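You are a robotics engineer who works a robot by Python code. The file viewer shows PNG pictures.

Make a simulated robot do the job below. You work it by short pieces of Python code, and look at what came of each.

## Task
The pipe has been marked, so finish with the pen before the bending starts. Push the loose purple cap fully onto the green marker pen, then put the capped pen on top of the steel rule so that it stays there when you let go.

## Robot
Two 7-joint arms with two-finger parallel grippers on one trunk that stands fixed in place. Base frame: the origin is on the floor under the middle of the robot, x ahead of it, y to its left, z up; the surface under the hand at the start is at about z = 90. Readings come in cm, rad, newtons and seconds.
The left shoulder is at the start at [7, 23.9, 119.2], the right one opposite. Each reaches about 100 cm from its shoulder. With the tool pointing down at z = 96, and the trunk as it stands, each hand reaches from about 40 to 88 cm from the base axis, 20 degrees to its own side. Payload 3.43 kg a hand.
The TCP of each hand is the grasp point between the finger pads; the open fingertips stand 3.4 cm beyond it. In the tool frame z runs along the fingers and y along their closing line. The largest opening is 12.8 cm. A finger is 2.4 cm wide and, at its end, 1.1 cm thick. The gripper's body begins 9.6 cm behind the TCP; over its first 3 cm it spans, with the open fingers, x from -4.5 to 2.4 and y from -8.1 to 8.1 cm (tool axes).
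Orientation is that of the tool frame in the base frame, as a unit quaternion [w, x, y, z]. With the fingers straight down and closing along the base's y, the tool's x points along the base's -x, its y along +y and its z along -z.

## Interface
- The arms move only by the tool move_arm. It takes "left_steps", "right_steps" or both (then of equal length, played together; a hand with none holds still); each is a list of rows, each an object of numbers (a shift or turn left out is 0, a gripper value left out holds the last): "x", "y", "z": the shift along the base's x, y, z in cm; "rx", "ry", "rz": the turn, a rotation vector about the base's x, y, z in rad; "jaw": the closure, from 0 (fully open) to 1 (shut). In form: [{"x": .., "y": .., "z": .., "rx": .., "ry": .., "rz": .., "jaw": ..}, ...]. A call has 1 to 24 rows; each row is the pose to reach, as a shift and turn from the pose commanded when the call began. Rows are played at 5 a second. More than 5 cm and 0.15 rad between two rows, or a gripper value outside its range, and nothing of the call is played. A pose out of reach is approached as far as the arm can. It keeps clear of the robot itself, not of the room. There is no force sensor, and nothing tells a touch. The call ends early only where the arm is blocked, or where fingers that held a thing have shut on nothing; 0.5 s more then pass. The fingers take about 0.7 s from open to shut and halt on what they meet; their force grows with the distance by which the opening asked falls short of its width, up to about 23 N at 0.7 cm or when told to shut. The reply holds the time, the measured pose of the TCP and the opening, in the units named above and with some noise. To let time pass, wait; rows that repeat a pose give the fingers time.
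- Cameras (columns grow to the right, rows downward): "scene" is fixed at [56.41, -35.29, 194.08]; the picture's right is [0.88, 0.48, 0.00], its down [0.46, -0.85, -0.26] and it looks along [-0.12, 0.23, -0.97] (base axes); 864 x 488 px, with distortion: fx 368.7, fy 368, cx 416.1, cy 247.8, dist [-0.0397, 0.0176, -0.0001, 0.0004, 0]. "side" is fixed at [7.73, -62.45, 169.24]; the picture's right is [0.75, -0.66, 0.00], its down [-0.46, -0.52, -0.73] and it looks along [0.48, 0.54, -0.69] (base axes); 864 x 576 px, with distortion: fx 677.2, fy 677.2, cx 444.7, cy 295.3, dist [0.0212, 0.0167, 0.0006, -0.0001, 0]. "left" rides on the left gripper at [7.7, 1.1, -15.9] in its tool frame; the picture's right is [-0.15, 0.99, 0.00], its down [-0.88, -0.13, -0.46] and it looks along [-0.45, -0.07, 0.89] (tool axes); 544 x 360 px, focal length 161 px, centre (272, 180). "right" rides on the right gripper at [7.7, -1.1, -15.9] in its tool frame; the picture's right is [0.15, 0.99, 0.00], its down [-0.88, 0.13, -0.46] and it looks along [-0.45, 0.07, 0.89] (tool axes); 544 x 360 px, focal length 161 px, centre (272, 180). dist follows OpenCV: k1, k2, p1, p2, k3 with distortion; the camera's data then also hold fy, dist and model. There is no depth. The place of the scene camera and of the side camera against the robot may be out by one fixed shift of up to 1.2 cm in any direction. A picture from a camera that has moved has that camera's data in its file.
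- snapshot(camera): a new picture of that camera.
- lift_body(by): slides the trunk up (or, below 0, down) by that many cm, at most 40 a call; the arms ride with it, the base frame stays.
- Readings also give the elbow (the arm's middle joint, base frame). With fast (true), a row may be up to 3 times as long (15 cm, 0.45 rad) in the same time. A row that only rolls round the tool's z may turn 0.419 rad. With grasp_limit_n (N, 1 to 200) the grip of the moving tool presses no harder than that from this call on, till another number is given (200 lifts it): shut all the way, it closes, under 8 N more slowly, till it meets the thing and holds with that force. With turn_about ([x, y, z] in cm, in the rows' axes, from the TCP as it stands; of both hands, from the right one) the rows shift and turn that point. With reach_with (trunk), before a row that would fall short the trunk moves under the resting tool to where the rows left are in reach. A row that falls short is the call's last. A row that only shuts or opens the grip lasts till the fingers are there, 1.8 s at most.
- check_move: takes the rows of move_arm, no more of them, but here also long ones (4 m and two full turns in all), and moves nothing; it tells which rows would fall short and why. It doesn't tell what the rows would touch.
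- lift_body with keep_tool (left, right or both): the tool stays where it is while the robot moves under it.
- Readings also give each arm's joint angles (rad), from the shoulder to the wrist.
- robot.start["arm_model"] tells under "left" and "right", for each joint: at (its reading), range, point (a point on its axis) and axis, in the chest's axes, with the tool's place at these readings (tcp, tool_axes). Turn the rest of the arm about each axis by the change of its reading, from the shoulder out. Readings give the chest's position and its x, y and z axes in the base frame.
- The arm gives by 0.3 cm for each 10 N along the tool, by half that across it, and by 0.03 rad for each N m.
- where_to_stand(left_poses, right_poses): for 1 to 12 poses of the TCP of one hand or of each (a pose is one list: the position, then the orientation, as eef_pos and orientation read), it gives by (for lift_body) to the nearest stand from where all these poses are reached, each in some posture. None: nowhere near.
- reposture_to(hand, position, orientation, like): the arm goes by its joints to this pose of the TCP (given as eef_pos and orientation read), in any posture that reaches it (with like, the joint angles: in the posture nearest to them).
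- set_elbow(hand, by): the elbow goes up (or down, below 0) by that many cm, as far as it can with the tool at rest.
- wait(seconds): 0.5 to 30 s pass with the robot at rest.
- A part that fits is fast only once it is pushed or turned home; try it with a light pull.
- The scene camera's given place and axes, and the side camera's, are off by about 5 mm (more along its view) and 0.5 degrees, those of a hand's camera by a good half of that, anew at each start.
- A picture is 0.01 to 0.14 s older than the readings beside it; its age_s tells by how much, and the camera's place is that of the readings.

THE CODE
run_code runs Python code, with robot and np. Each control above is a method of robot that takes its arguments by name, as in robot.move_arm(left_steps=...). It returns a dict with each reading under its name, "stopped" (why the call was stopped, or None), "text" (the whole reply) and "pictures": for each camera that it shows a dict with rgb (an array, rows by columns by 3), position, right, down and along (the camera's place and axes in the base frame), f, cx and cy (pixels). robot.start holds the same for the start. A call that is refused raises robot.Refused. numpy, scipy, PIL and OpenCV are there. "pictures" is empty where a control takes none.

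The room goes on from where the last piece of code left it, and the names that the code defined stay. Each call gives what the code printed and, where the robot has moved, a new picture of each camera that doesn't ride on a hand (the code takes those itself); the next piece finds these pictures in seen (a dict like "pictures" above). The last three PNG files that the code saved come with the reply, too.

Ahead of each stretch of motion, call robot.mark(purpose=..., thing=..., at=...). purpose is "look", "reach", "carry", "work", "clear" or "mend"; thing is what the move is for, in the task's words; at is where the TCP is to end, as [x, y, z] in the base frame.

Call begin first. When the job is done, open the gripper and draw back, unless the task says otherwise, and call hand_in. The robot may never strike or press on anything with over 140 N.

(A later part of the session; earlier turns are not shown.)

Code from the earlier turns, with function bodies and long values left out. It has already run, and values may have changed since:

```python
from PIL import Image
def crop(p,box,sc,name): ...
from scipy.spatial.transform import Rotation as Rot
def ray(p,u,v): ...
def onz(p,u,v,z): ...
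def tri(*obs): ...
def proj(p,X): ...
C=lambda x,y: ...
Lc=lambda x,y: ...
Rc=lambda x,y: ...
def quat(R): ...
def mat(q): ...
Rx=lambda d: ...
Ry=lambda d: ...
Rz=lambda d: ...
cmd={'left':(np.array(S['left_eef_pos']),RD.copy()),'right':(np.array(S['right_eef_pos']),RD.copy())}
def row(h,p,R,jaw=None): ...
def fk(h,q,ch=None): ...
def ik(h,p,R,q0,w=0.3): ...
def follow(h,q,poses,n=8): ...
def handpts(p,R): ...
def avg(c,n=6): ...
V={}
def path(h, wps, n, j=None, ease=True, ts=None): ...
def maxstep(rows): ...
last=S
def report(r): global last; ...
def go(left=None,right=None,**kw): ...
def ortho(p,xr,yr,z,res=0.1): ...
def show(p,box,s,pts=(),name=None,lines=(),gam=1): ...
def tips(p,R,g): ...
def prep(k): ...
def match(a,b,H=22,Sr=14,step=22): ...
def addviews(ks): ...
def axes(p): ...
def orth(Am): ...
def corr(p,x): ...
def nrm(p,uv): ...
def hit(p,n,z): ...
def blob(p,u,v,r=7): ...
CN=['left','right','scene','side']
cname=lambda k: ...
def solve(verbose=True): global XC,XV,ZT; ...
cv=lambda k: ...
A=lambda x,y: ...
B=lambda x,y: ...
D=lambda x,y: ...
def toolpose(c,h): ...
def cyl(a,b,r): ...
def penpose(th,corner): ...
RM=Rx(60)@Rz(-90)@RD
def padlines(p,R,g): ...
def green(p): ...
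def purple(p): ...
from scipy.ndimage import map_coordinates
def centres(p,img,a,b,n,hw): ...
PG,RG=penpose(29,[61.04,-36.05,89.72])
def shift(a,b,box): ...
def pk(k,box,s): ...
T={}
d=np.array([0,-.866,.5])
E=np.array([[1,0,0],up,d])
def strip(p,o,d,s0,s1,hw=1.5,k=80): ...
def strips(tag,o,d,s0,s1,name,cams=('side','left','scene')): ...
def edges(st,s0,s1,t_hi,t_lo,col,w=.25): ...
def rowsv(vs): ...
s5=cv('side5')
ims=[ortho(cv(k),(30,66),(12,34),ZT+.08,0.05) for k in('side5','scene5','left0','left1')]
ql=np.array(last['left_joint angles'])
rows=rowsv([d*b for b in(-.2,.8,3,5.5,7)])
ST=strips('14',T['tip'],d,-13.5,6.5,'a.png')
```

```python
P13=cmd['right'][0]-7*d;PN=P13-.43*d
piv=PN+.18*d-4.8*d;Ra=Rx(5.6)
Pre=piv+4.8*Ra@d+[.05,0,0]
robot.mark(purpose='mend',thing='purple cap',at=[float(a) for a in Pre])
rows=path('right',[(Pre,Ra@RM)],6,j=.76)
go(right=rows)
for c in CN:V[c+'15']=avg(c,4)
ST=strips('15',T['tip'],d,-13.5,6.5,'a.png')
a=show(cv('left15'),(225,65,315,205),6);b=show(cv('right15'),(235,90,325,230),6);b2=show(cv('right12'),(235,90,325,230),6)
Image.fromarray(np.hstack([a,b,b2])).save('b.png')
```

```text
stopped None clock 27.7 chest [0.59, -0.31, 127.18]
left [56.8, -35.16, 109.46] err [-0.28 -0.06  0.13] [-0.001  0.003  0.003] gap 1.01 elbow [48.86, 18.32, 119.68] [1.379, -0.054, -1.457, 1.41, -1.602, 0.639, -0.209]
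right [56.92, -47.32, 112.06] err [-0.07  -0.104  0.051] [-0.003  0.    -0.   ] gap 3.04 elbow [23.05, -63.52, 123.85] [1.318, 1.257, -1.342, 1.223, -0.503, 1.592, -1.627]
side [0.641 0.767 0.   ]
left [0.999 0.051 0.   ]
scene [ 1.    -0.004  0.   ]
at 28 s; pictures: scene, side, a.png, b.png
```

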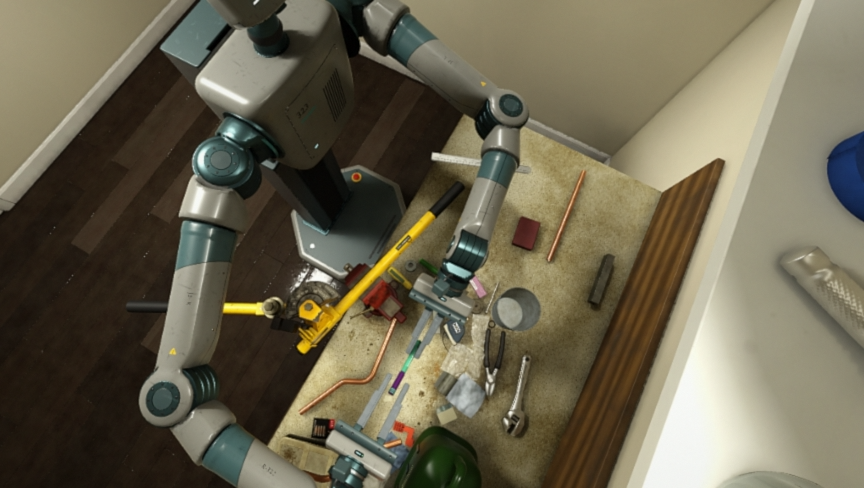

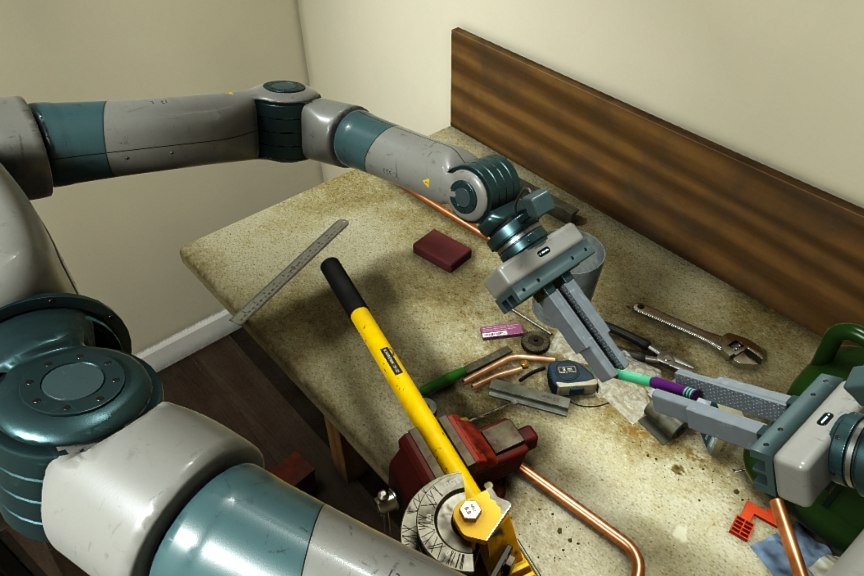

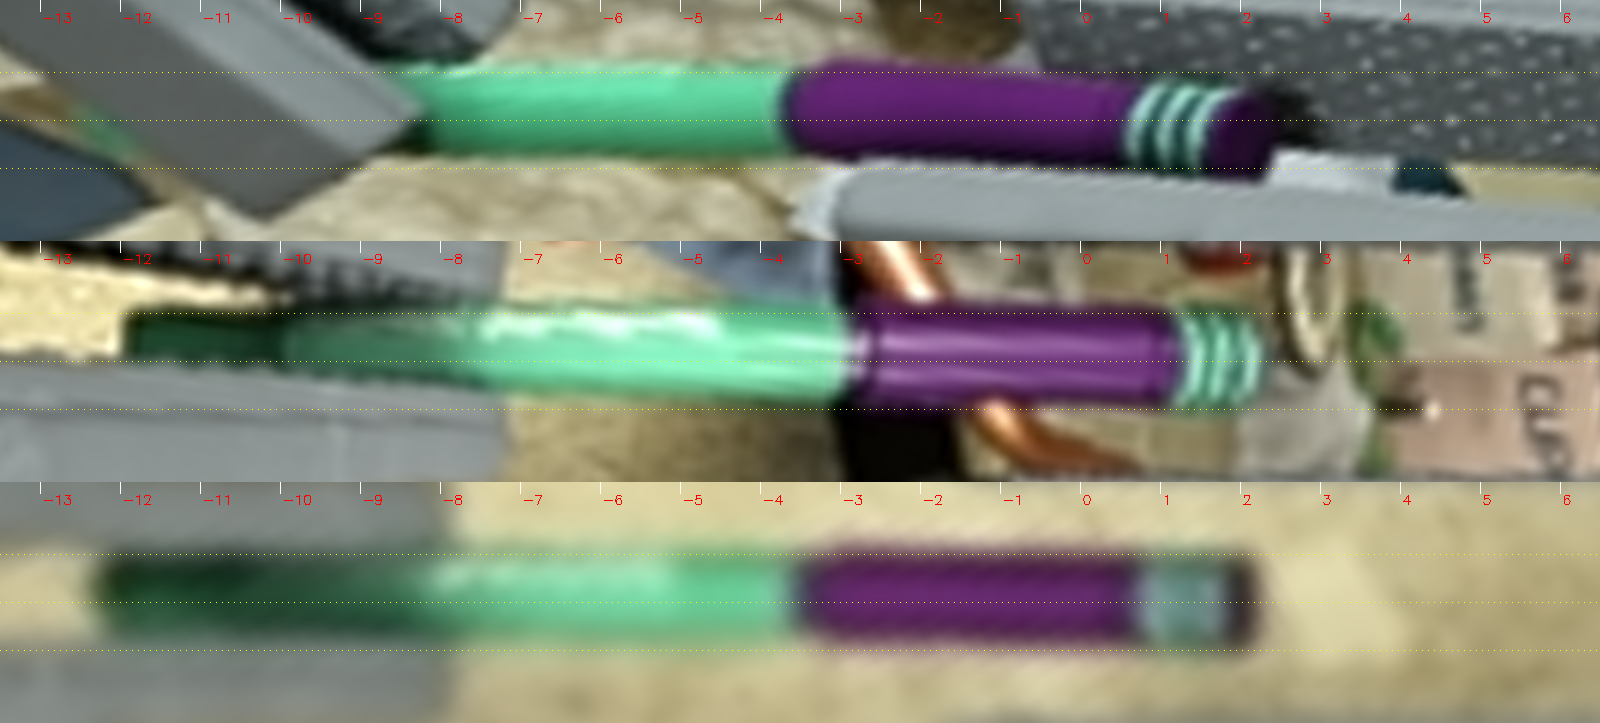

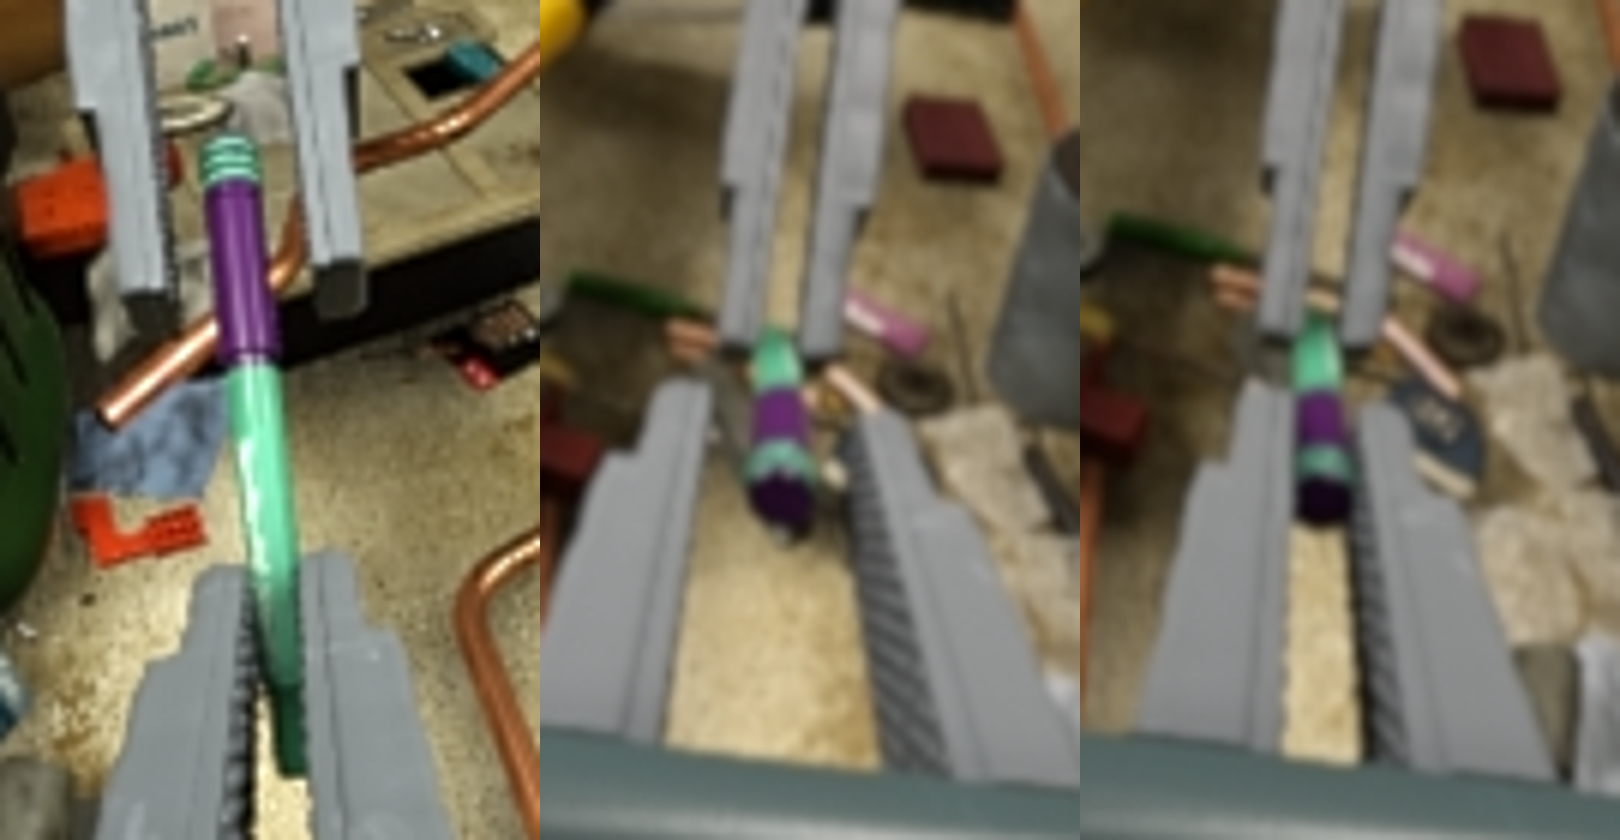

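```python
Pst=piv+4.8*d+[.05,0,0]
rows=[{'jaw':1.0}]+path('right',[(Pst,RM)],3,ease=False)
go(right=rows)
for c in CN:V[c+'16']=avg(c,5)
ST=strips('16',T['tip'],d,-13.5,6.5,'a.png')
def rep(ST):
  for c in ST:
    print(c,'pen',[edges(ST[c],s0,s0+1,.62,-.5,'g')[3].round(2) for s0 in(-8,-7,-6,-5)])
    print('   cap',[edges(ST[c],s0,s0+.6,.65,-.55 if c!='side' else None,'c')[1 if c=='side' else 3].round(2) for s0 in(-2.9,-2.2,-1.2,-.5)])
rep(ST)
for h in('left','right'):print(h,E@(np.array(last[h+'_eef_pos'])-cmd[h][0]),E@(toolpose(cv(h+'16'),h)[0]-cmd[h][0]))
def prof(k):
    # profile along the pen in the left camera, pixel rows
    v=np.arange(82,135,.1);u=269.5+(v-126)*.178
    return v,np.mean([map_coordinates(V['left'+k]['f32'][...,1]-V['left'+k]['f32'][...,0],[v,u+o],order=3) for o in(-3,-2,-1,0,1)],0)
def marks(k):
    v,p=prof(k);o=[]
    for a,b in((92,100),(121,131)):
        m=(v>a)&(v<b);q=p[m];th=(q[:12].mean()+q[-12:].mean())/2;o.append(v[m][np.argmin(abs(q-th)+1e3*(abs(v[m]-(a+b)/2)>2.6))])
    return np.round(o+[o[1]-o[0]],2)
for k in('10','11','12','13','14','15','16'):print(k,marks(k))
```

```text
stopped None clock 29.1 chest [0.58, -0.29, 127.18]
left [56.81, -35.14, 109.47] err [-0.27 -0.04  0.14] [-0.003  0.003  0.005] gap 1.01 elbow [48.86, 18.32, 119.68] [1.379, -0.054, -1.457, 1.41, -1.602, 0.637, -0.211]
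right [56.95, -46.93, 112.46] err [-0.04   0.072  0.034] [0.002 0.001 0.004] gap 1.28 elbow [23.06, -63.66, 124.82] [1.361, 1.264, -1.344, 1.269, -0.592, 1.576, -1.569]
side [0.641 0.767 0.   ]
left [0.999 0.051 0.   ]
scene [ 1.    -0.004  0.   ]
side pen [np.float64(0.14), np.float64(0.15), np.float64(0.14), np.float64(0.14)]
   cap [np.float64(0.76), np.float64(0.76), np.float64(0.76), np.float64(0.76)]
left pen [np.float64(0.22), np.float64(0.0), np.float64(-0.01), np.float64(0.16)]
   cap [np.float64(0.13), np.float64(0.11), np.float64(0.14), np.float64(0.19)]
scene pen [np.float64(0.01), np.float64(0.06), np.float64(0.05), np.float64(0.09)]
   cap [np.float64(0.08), np.float64(0.11), np.float64(0.12), np.float64(0.09)]
left [-0.27   0.101  0.105] [-0.056  0.105  0.03 ]
right [-0.04   0.065 -0.045] [-0.125 -0.004  0.164]
10 [ 94.6 125.3  30.7]
11 [ 95.3 125.3  30. ]
12 [ 95.4 125.2  29.8]
13 [ 95.5 125.3  29.8]
14 [ 94.6 125.2  30.6]
15 [ 94.6 125.2  30.6]
16 [ 94.3 125.4  31.1]
at 29 s; pictures: scene, side, a.png
```

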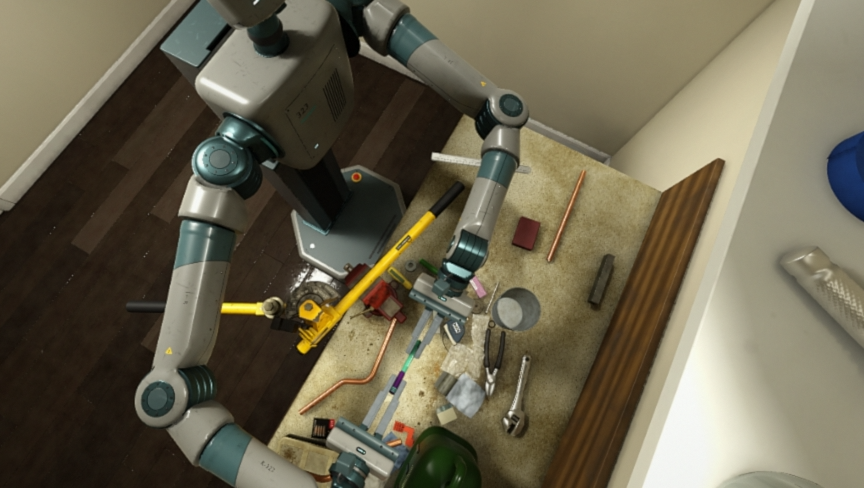

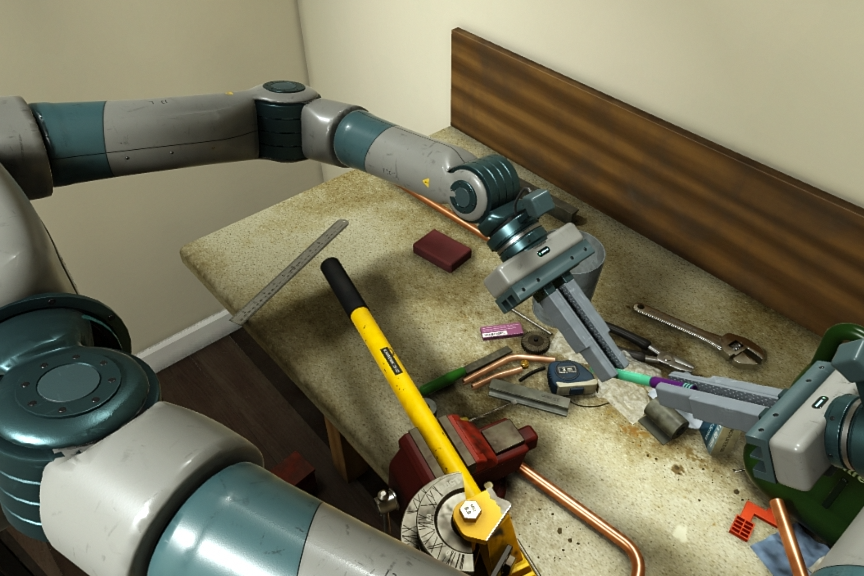

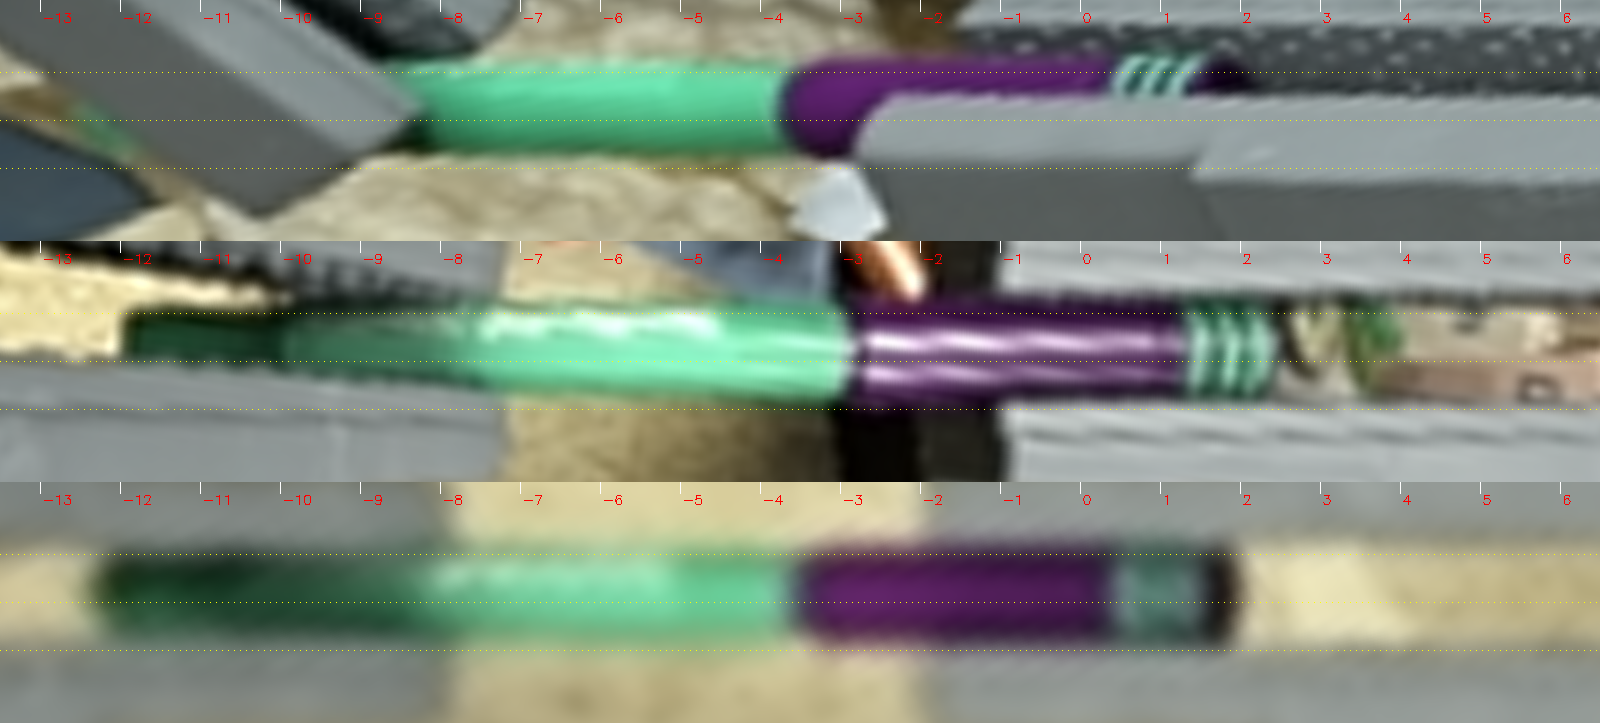

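```python
robot.mark(purpose='work',thing='purple cap',at=[float(a) for a in cmd['right'][0]-1.75*d])
go(right=rowsv([-d*b for b in(.5,1.0,1.35,1.6,1.75)]))
for c in CN:V[c+'17']=avg(c,5)
ST=strips('17',T['tip'],d,-13.5,6.5,'a.png')
for h in('left','right'):print(h,E@(np.array(last[h+'_eef_pos'])-cmd[h][0]),E@(toolpose(cv(h+'17'),h)[0]-cmd[h][0]))
print(marks('17'))
print('left hand',shift(V['side16'],V['side17'],(495,250,585,300)),'cap in right',shift(V['right16'],V['right17'],(270,162,282,178)))
```

```text
stopped None clock 30.6 chest [0.59, -0.31, 127.18]
left [57.02, -34.49, 108.88] err [-0.06  0.61 -0.45] [0.018 0.003 0.003] gap 1.01 elbow [48.81, 18.91, 119.35] [1.382, -0.045, -1.461, 1.415, -1.597, 0.653, -0.213]
right [56.91, -46.19, 112.04] err [-0.08  -0.704  0.489] [ 0.    -0.003 -0.008] gap 1.28 elbow [22.4, -64.03, 124.43] [1.347, 1.271, -1.34, 1.306, -0.595, 1.536, -1.56]
side [0.641 0.767 0.   ]
left [0.999 0.047 0.   ]
scene [ 1.    -0.004  0.   ]
left [-0.06  -0.085 -0.753] [ 0.002  0.079 -0.69 ]
right [-0.08   0.072  0.854] [-0.208  0.037  0.904]
[ 94.7 125.1  30.4]
left hand (array([-2.545, -1.021], dtype=float32), 0.992) cap in right (array([0.015, 0.059], dtype=float32), 0.998)
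at 31 s; pictures: scene, side, a.png
```

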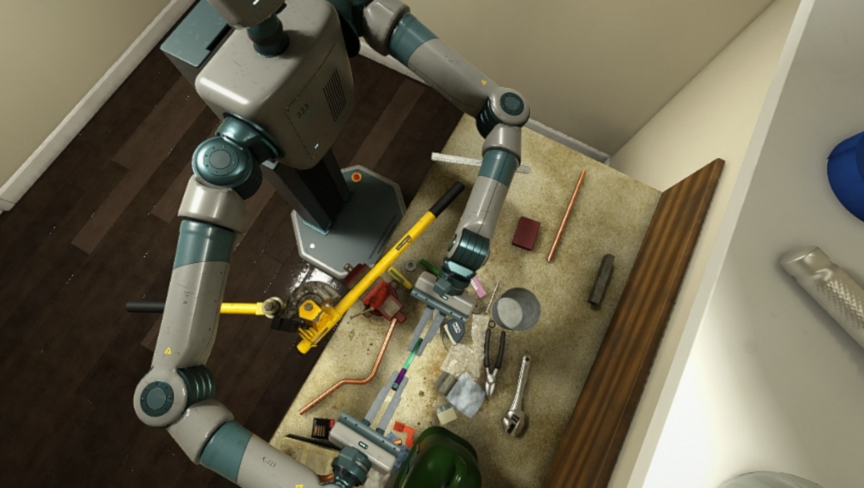

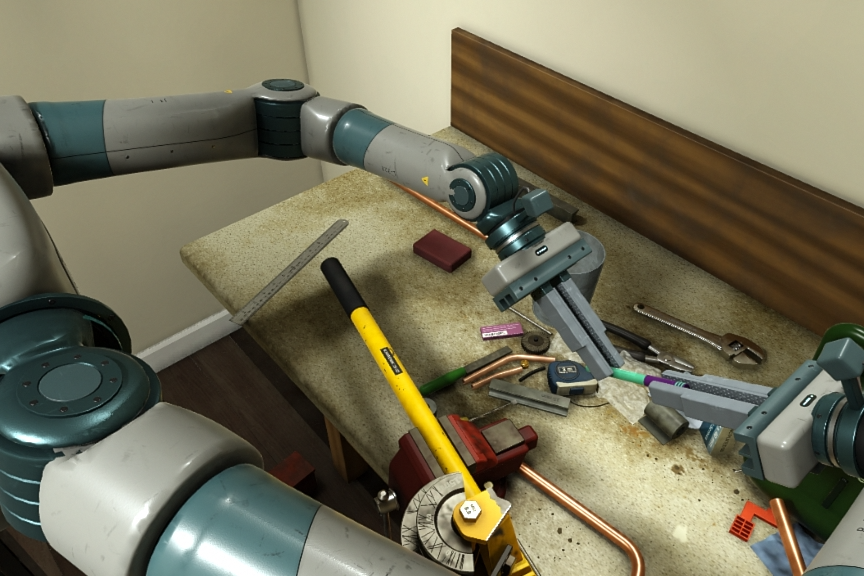

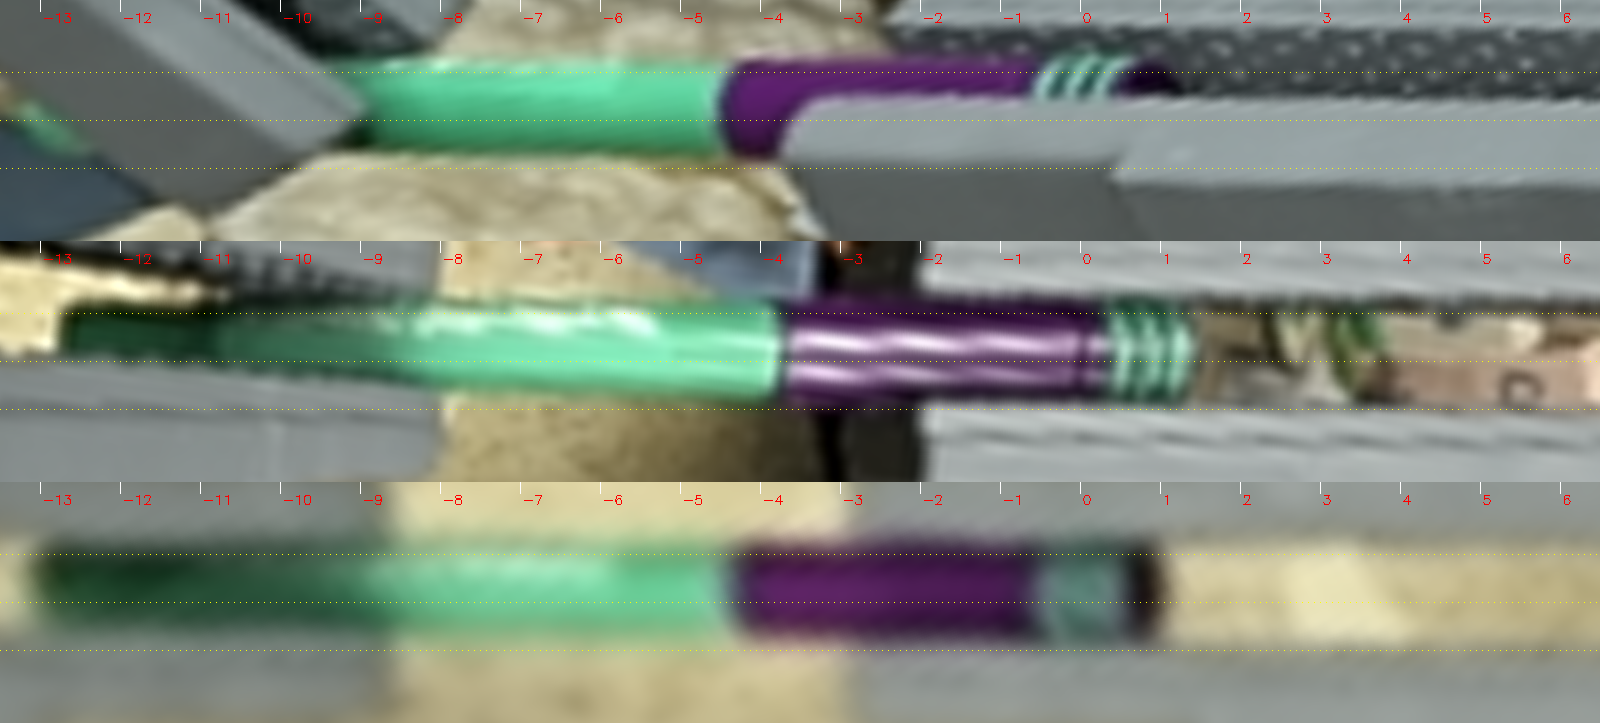

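```python
go(right=rowsv([d*b for b in(.5,1.1,1.55,1.8)]))
for c in CN:V[c+'18']=avg(c,5)
ST=strips('18',T['tip'],d,-13.5,6.5,'a.png')
for h in('left','right'):print(h,E@(np.array(last[h+'_eef_pos'])-cmd[h][0]),E@(toolpose(cv(h+'18'),h)[0]-cmd[h][0]))
print(marks('18'))
print('left hand',shift(V['side16'],V['side18'],(495,250,585,300)),'cap in right',shift(V['right16'],V['right18'],(270,162,282,178)))
Image.fromarray(np.hstack([show(V['left'+k],(252,80,282,140),8,gam=.55) for k in('10','11','12','16','17','18')])).save('b.png')
```

```text
stopped None clock 31.7 chest [0.59, -0.32, 127.18]
left [56.88, -35.17, 109.39] err [-0.2  -0.07  0.06] [0.005 0.003 0.002] gap 1.01 elbow [48.84, 18.24, 119.59] [1.382, -0.058, -1.457, 1.405, -1.597, 0.644, -0.213]
right [56.86, -46.9, 112.38] err [-0.13   0.145 -0.071] [-0.    -0.002  0.001] gap 1.28 elbow [22.66, -63.68, 124.9] [1.354, 1.265, -1.333, 1.278, -0.597, 1.571, -1.562]
side [0.641 0.767 0.   ]
left [0.999 0.047 0.   ]
scene [ 1.    -0.004  0.   ]
left [-0.2    0.017  0.091] [0.025 0.096 0.148]
right [-0.13   0.011 -0.161] [-0.242  0.052 -0.003]
[ 94.8 125.1  30.3]
left hand (array([1.017, 0.085], dtype=float32), 0.997) cap in right (array([0.021, 0.022], dtype=float32), 0.999)
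at 32 s; pictures: scene, side, a.png, b.png
```

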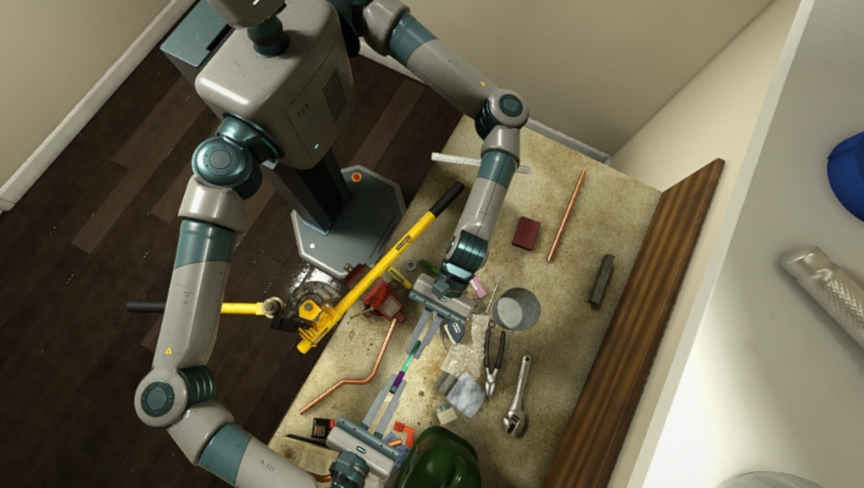

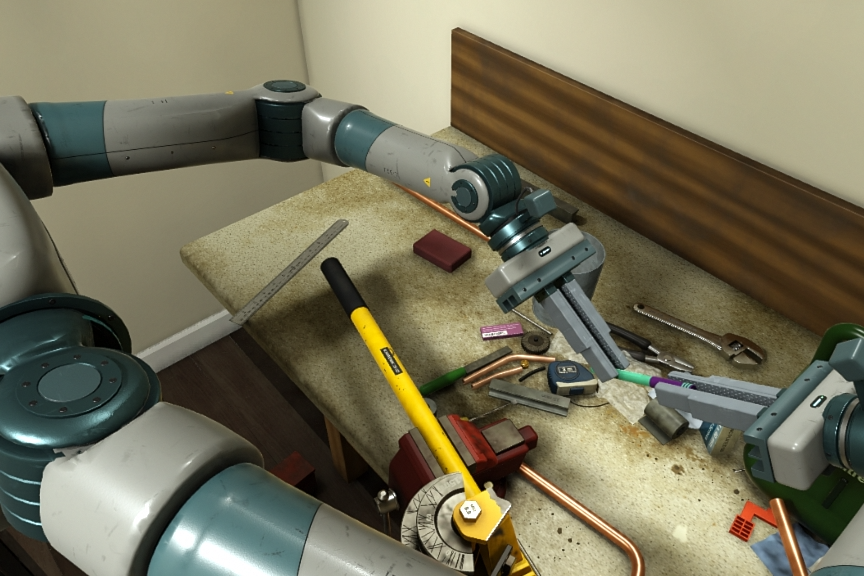

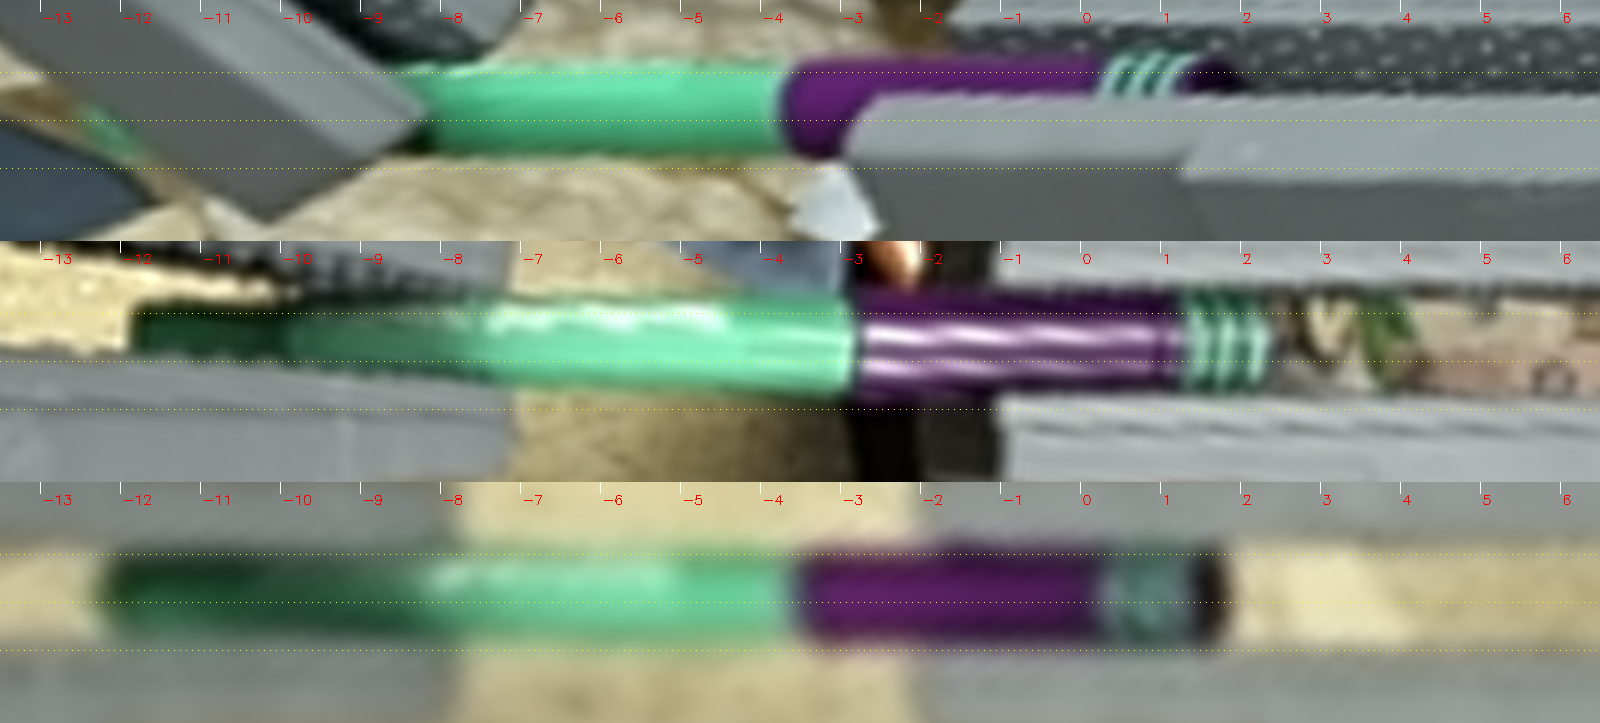

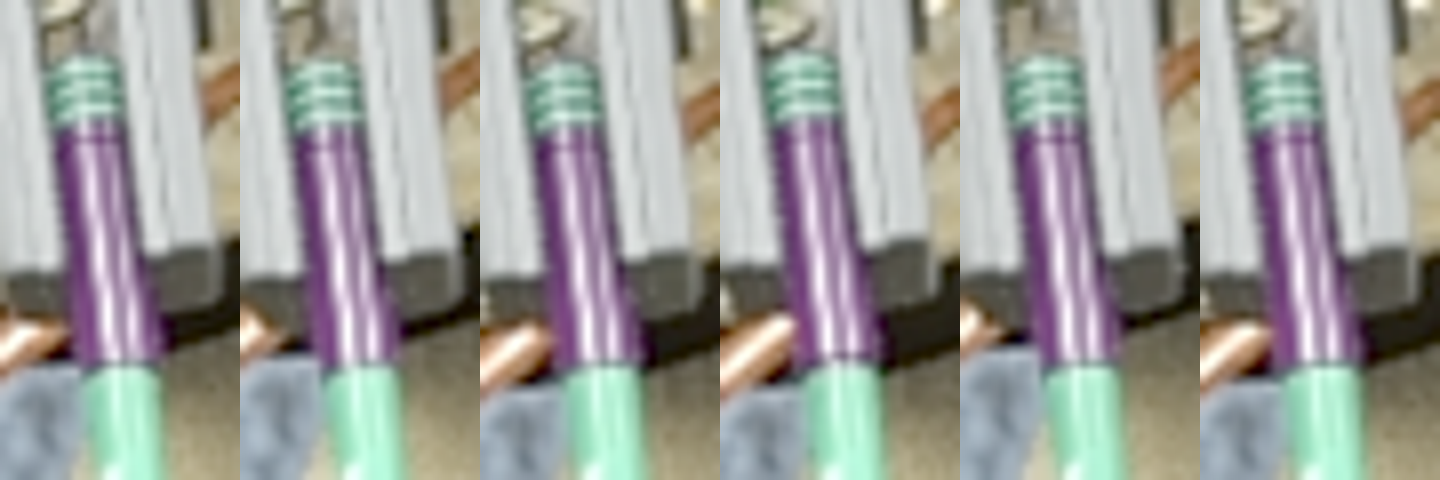

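```python
robot.mark(purpose='clear',thing='purple cap',at=[float(a) for a in cmd['right'][0]-.35*d])
rows=rowsv([-d*.35,-d*.35]);rows[1]['jaw']=.55
go(right=rows)
for c in CN:V[c+'19']=avg(c,5)
ST=strips('19',T['tip'],d,-13.5,6.5,'a.png')
print(marks('19'))
for c in ('side','scene'):
    print(c)
    for s0 in(-8,-7,-6,-5):print(edges(ST[c],s0,s0+1,.6,-.5,'g'))
    for s0 in(-3,-2,-1):print(edges(ST[c],s0,s0+.9,.7,-.55,'p'))
Image.fromarray(np.hstack([show(V['left'+k],(252,80,282,140),10,gam=.55) for k in('14','18','19')])).save('b.png')
```

```text
stopped None clock 32.6 chest [0.58, -0.32, 127.18]
left [56.84, -35.05, 109.38] err [-0.24  0.05  0.05] [ 0.001  0.003 -0.   ] gap 1.01 elbow [48.89, 18.38, 119.57] [1.379, -0.054, -1.456, 1.408, -1.597, 0.641, -0.216]
right [56.9, -46.58, 112.2] err [-0.09   0.162 -0.076] [-0.     0.002 -0.001] gap 5.75 elbow [22.78, -63.8, 124.67] [1.349, 1.265, -1.332, 1.286, -0.597, 1.562, -1.56]
side [0.641 0.767 0.   ]
left [0.998 0.057 0.   ]
scene [ 1.    -0.004  0.   ]
[ 94.9 125.2  30.3]
side
[-7.5    0.675 -0.387  0.144  1.062]
[-6.5    0.7   -0.375  0.163  1.075]
[-5.5    0.713 -0.375  0.169  1.087]
[-4.5    0.713 -0.387  0.163  1.1  ]
[-2.55   0.813 -0.475  0.169  1.287]
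[-1.55   0.763 -0.462  0.15   1.225]
[-0.55   0.813 -0.45   0.181  1.262]
scene
[-7.5    0.45  -0.425  0.013  0.875]
[-6.5    0.488 -0.45   0.019  0.937]
[-5.5    0.525 -0.462  0.031  0.987]
[-4.5    0.563 -0.437  0.063  1.   ]
[-2.55  0.65 -0.55  0.05  1.2 ]
[-1.55   0.663 -0.537  0.063  1.2  ]
[-0.55   0.663 -0.575  0.044  1.237]
at 33 s; pictures: scene, side, a.png, b.png
```

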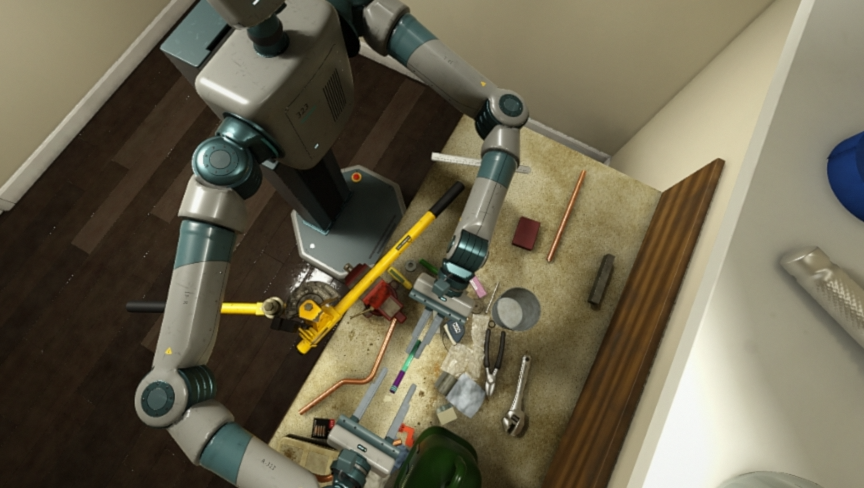

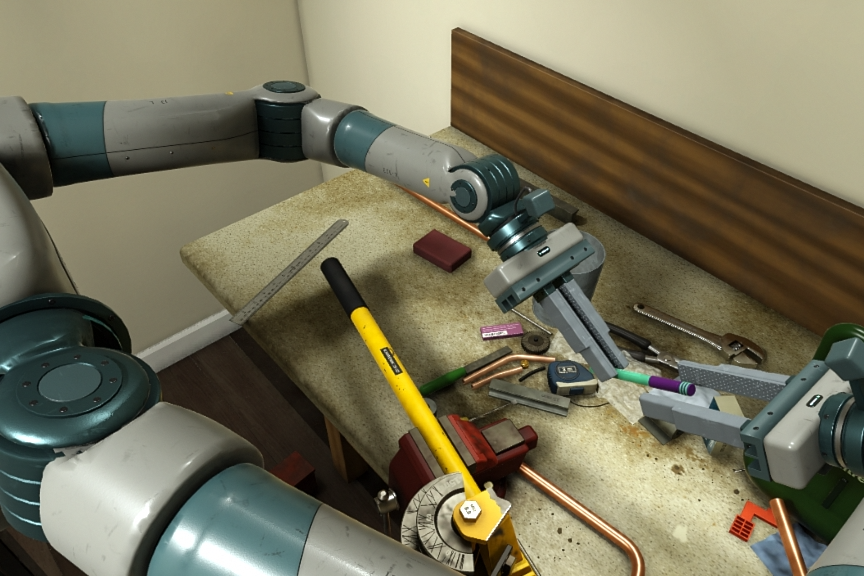

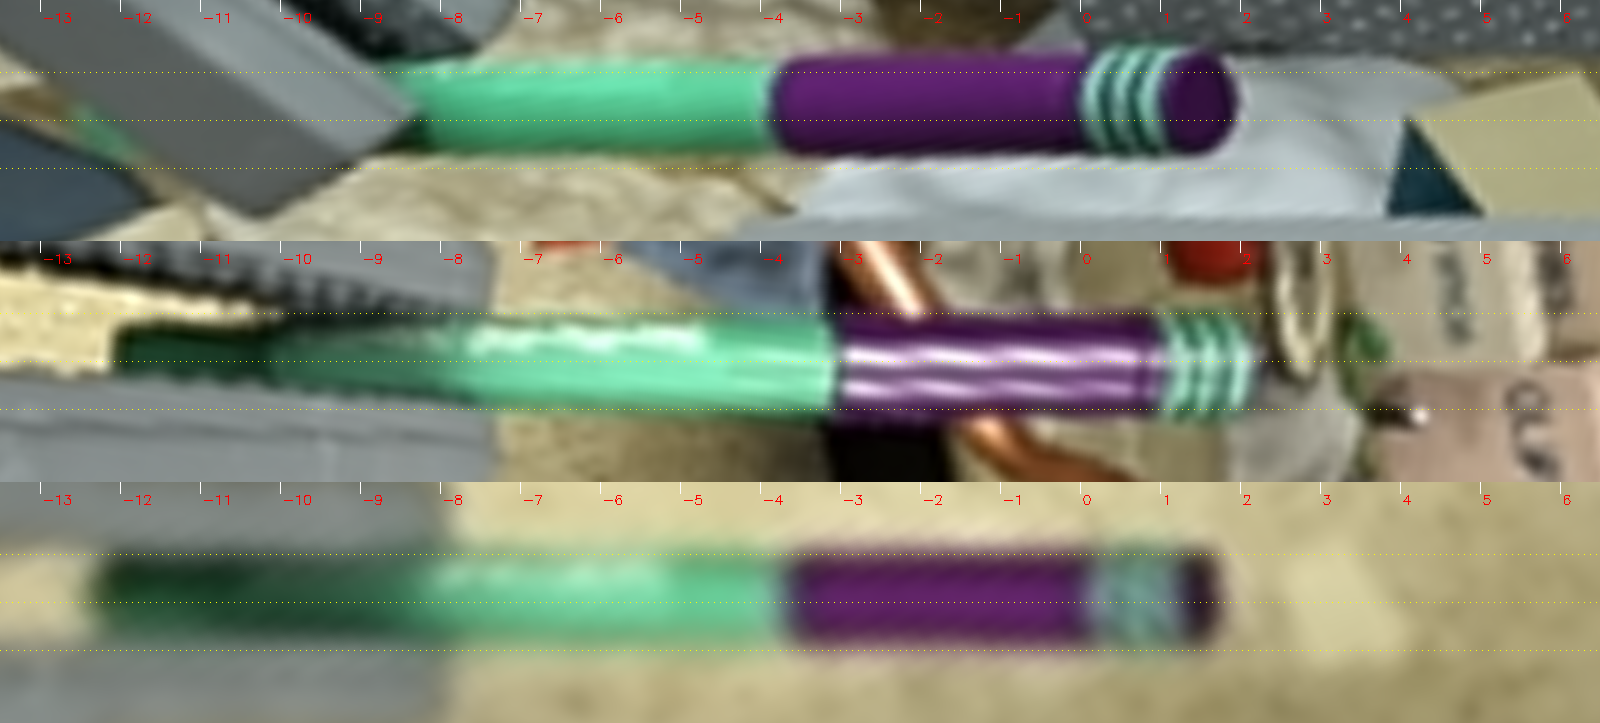

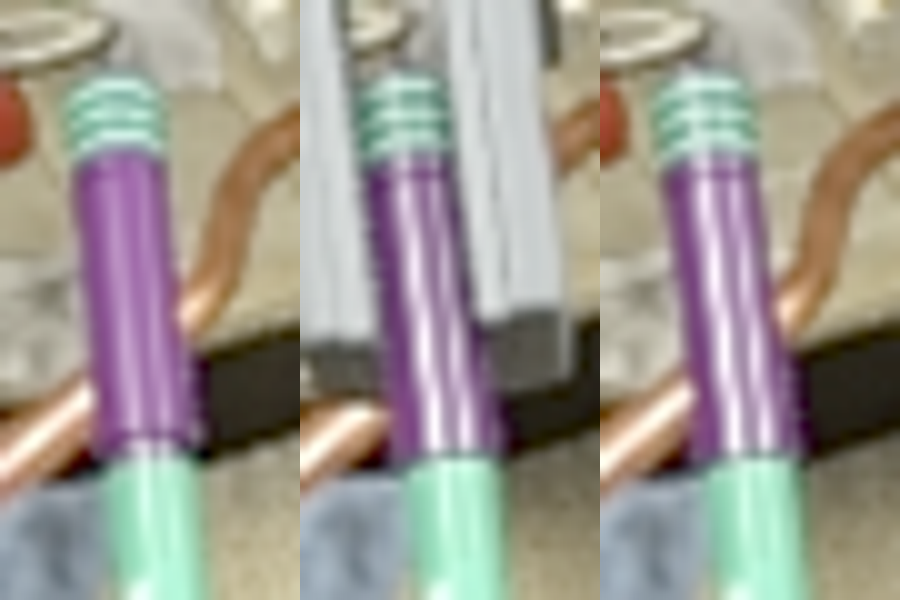

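```python
RP=Rz(-70.7)@Rx(-.3)@RG
cor=np.array([52.6,23.15,90.14])+[.15,.1,0];PP=cor-RP@[-1.2,0,3.4];print(PP)
w=[([58,-22,112],Rz(-8)@Rx(-23)@RG),([58.5,4,113],Rz(-46)@Rx(-9)@RG),([54.8,20,106],Rz(-67)@Rx(-2)@RG),(PP+[0,0,2.5],RP)]
rows=path('left',w,22)
def tp(r_):
    return cmd['left'][0]+[r_[k] for k in'xyz'],Rot.from_rotvec([r_[k] for k in('rx','ry','rz')]).as_matrix()@cmd['left'][1]
penT=[RG.T@np.array([0,y,-3.0]) for y in np.linspace(-11.8,2,8)]
hd=np.array([47.2,6.6,101.7])+np.linspace(0,1,30)[:,None]*np.array([-10,-45,0])
dm=[]
for r_ in rows:
    p,R=tp(r_);Q=p+np.array(penT)@R.T;dm.append(np.linalg.norm(Q[:,None]-hd[None],axis=2).min())
print(np.round(dm,1))
rr=[{'jaw':max(0,.55-.15*(i+1))} for i in range(len(rows))]
c=robot.check_move(left_steps=rows,right_steps=rr)['text'];print(maxstep(rows),c)
if 'every' in c and min(dm)>6 and maxstep(rows)[0]<5:
    robot.mark(purpose='carry',thing='capped pen',at=[float(a) for a in PP])
    go(left=rows,right=rr)
    for c in('left','side','scene'):V[c+'20']=avg(c,5)
    addviews(['left20']);solve(False)
    c=cv('left20');pt,Rt=toolpose(c,'left');print(pt,pt-cmd['left'][0],Rot.from_matrix(Rt@RP.T).as_rotvec(),'corner',pt+Rt@[-1.2,0,3.4],ZT,XV['left20'])
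    p7,R7=toolpose(cv('left7'),'left');print('corner7',p7+R7@[-1.2,0,3.4])
    show(c,(0,0,544,360),2.5,[],'a.png');show(cv('side20'),(220,190,380,335),7,[],'b.png')
```

```text
[53.333 23.454 93.692]
[19.  18.8 18.6 18.4 18.  17.5 17.1 16.7 15.8 14.4 13.1 11.9 11.   9.5
  7.7  6.6  7.7  9.5 11.3 13.5 15.3 16.3]
(np.float64(3.72), np.float64(0.104)) every row is in reach
stopped None clock 37.6 chest [0.52, -0.21, 127.07]
left [53.16, 23.57, 96.31] err [-0.173  0.116  0.118] [0.007 0.002 0.002] gap 1.01 elbow [39.46, 51.3, 119.09] [1.316, 0.754, -1.449, 1.63, -1.283, 1.712, -1.909]
right [56.91, -46.61, 112.22] err [-0.08   0.132 -0.056] [ 0.004  0.004 -0.001] gap 12.78 elbow [22.72, -63.94, 124.55] [1.347, 1.264, -1.33, 1.274, -0.593, 1.571, -1.564]
[53.303 23.472 96.418] [-0.029  0.017  0.226] [0.007 0.003 0.001] corner [52.712 23.291 92.866] 89.7022674752034 [ 0.027  0.134  0.024 -0.002 -0.001  0.002]
corner7 [ 60.792 -36.288  90.079]
at 38 s; pictures: scene, side, a.png, b.png
```

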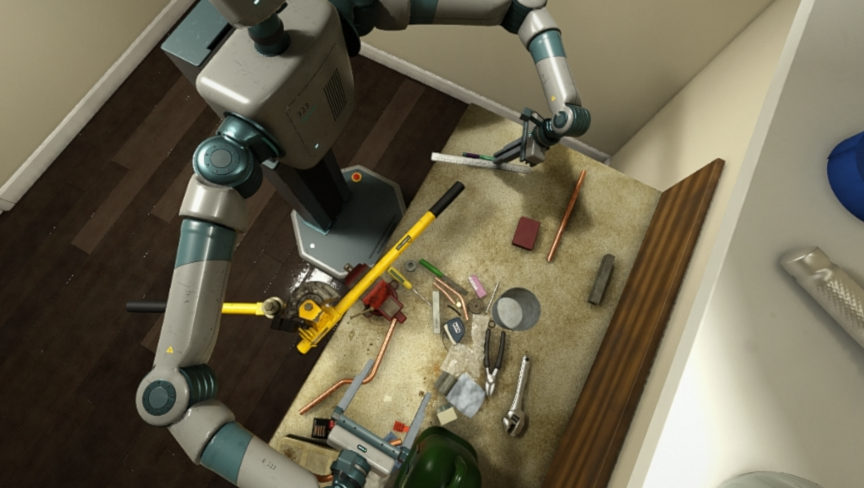

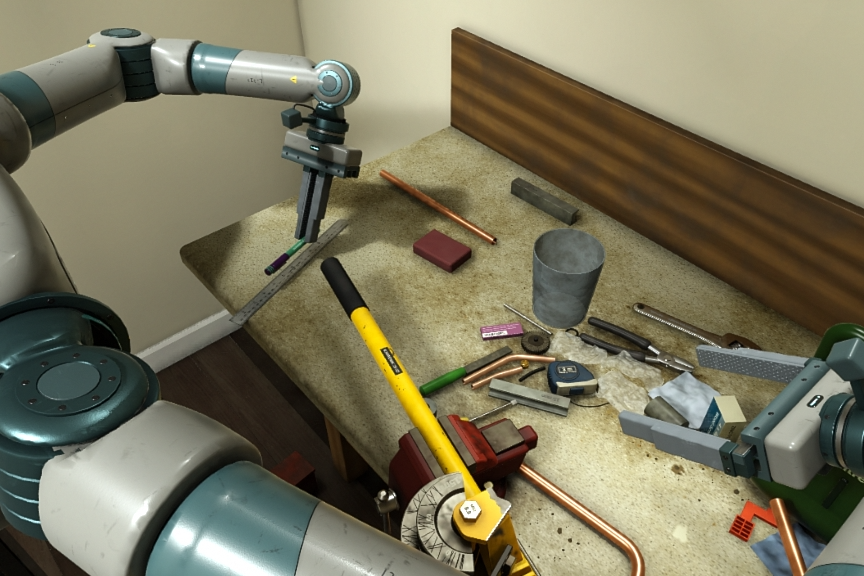

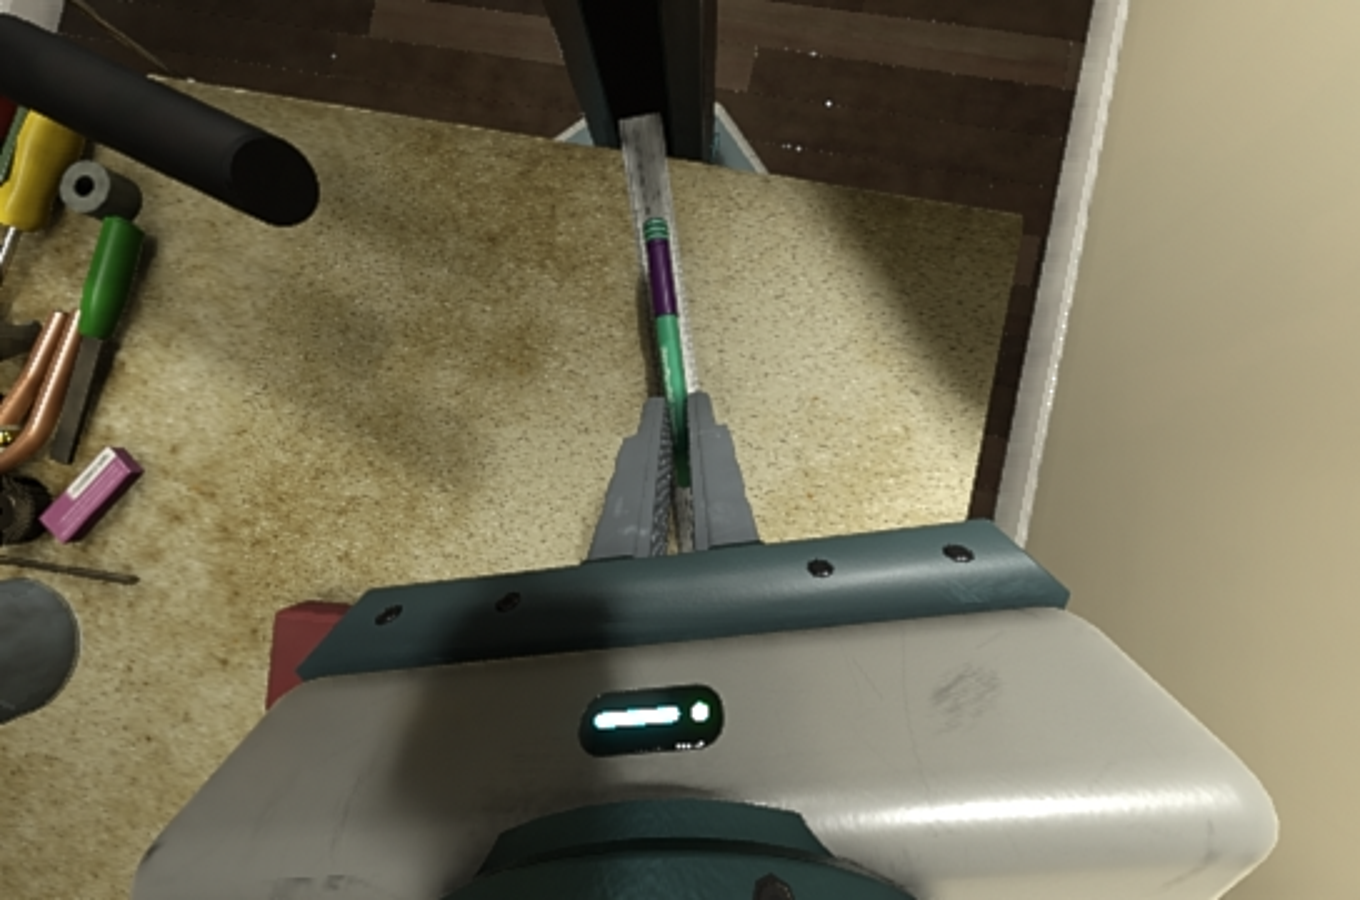

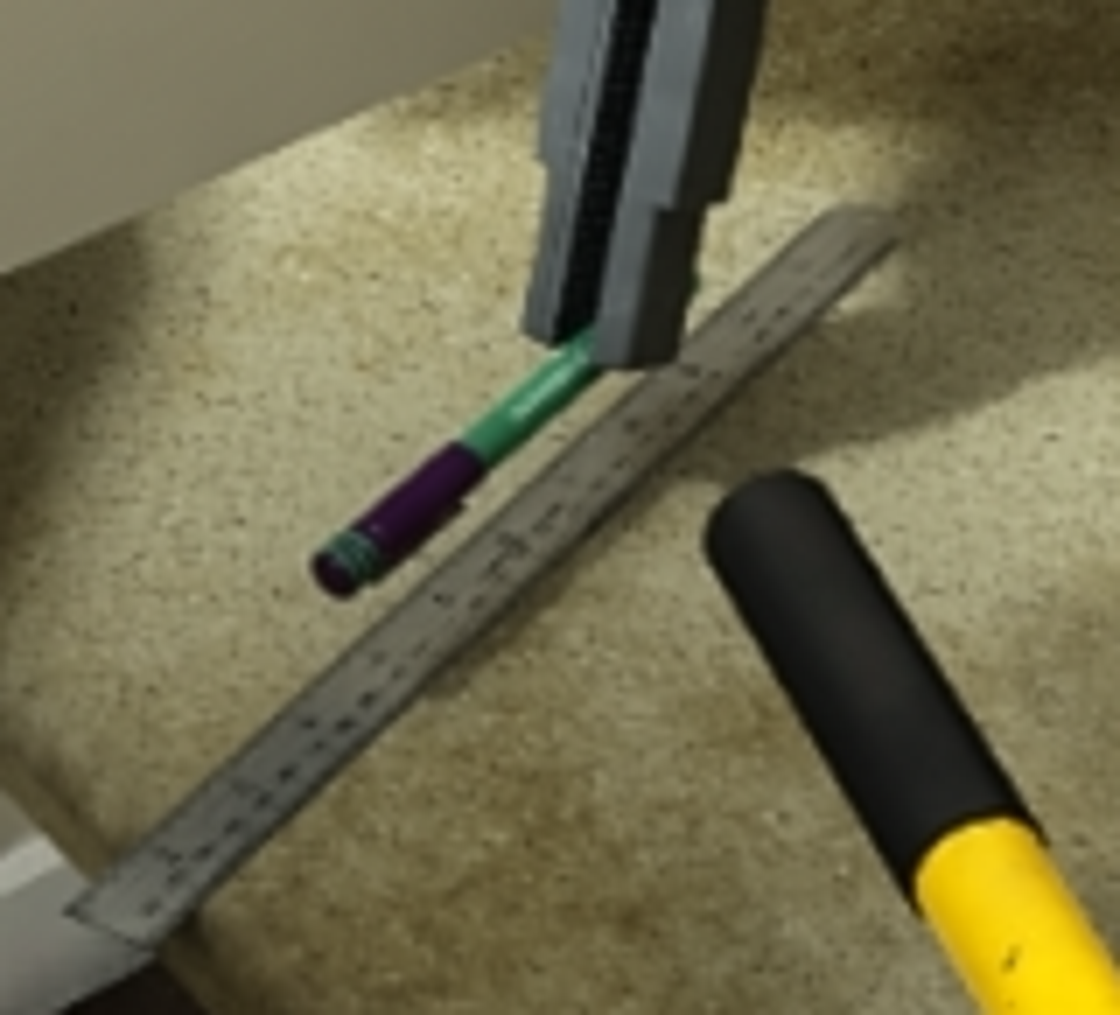

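```python
def capcentre(k): 
    return proj(cv(k),T['tip']+0.5*d)[0].round().astype(int)
ims=[]
for k in('right14','right15','right19'):
    u,v=capcentre(k);ims.append(show(V[k],(u-15,v-18,u+15,v+22),14,gam=.5))
Image.fromarray(np.hstack(ims)).save('a.png')
Image.fromarray(np.hstack([show(V['side20'],(258,240,298,280),16,gam=.55),show(V['scene20'],(458,140,490,172),20,gam=.55),show(V['left20'],(250,82,280,132),12.8,gam=.55)])).save('b.png')
Image.fromarray(np.hstack([show(V['right0'],(0,15,50,47),12,gam=.55),show(V['right1'],(20,28,70,60),12,gam=.55),show(V['scene0'],(400,397,416,413),24,gam=.7)])).save('c.png')
```

```text
at 38 s; pictures: a.png, b.png, c.png
```

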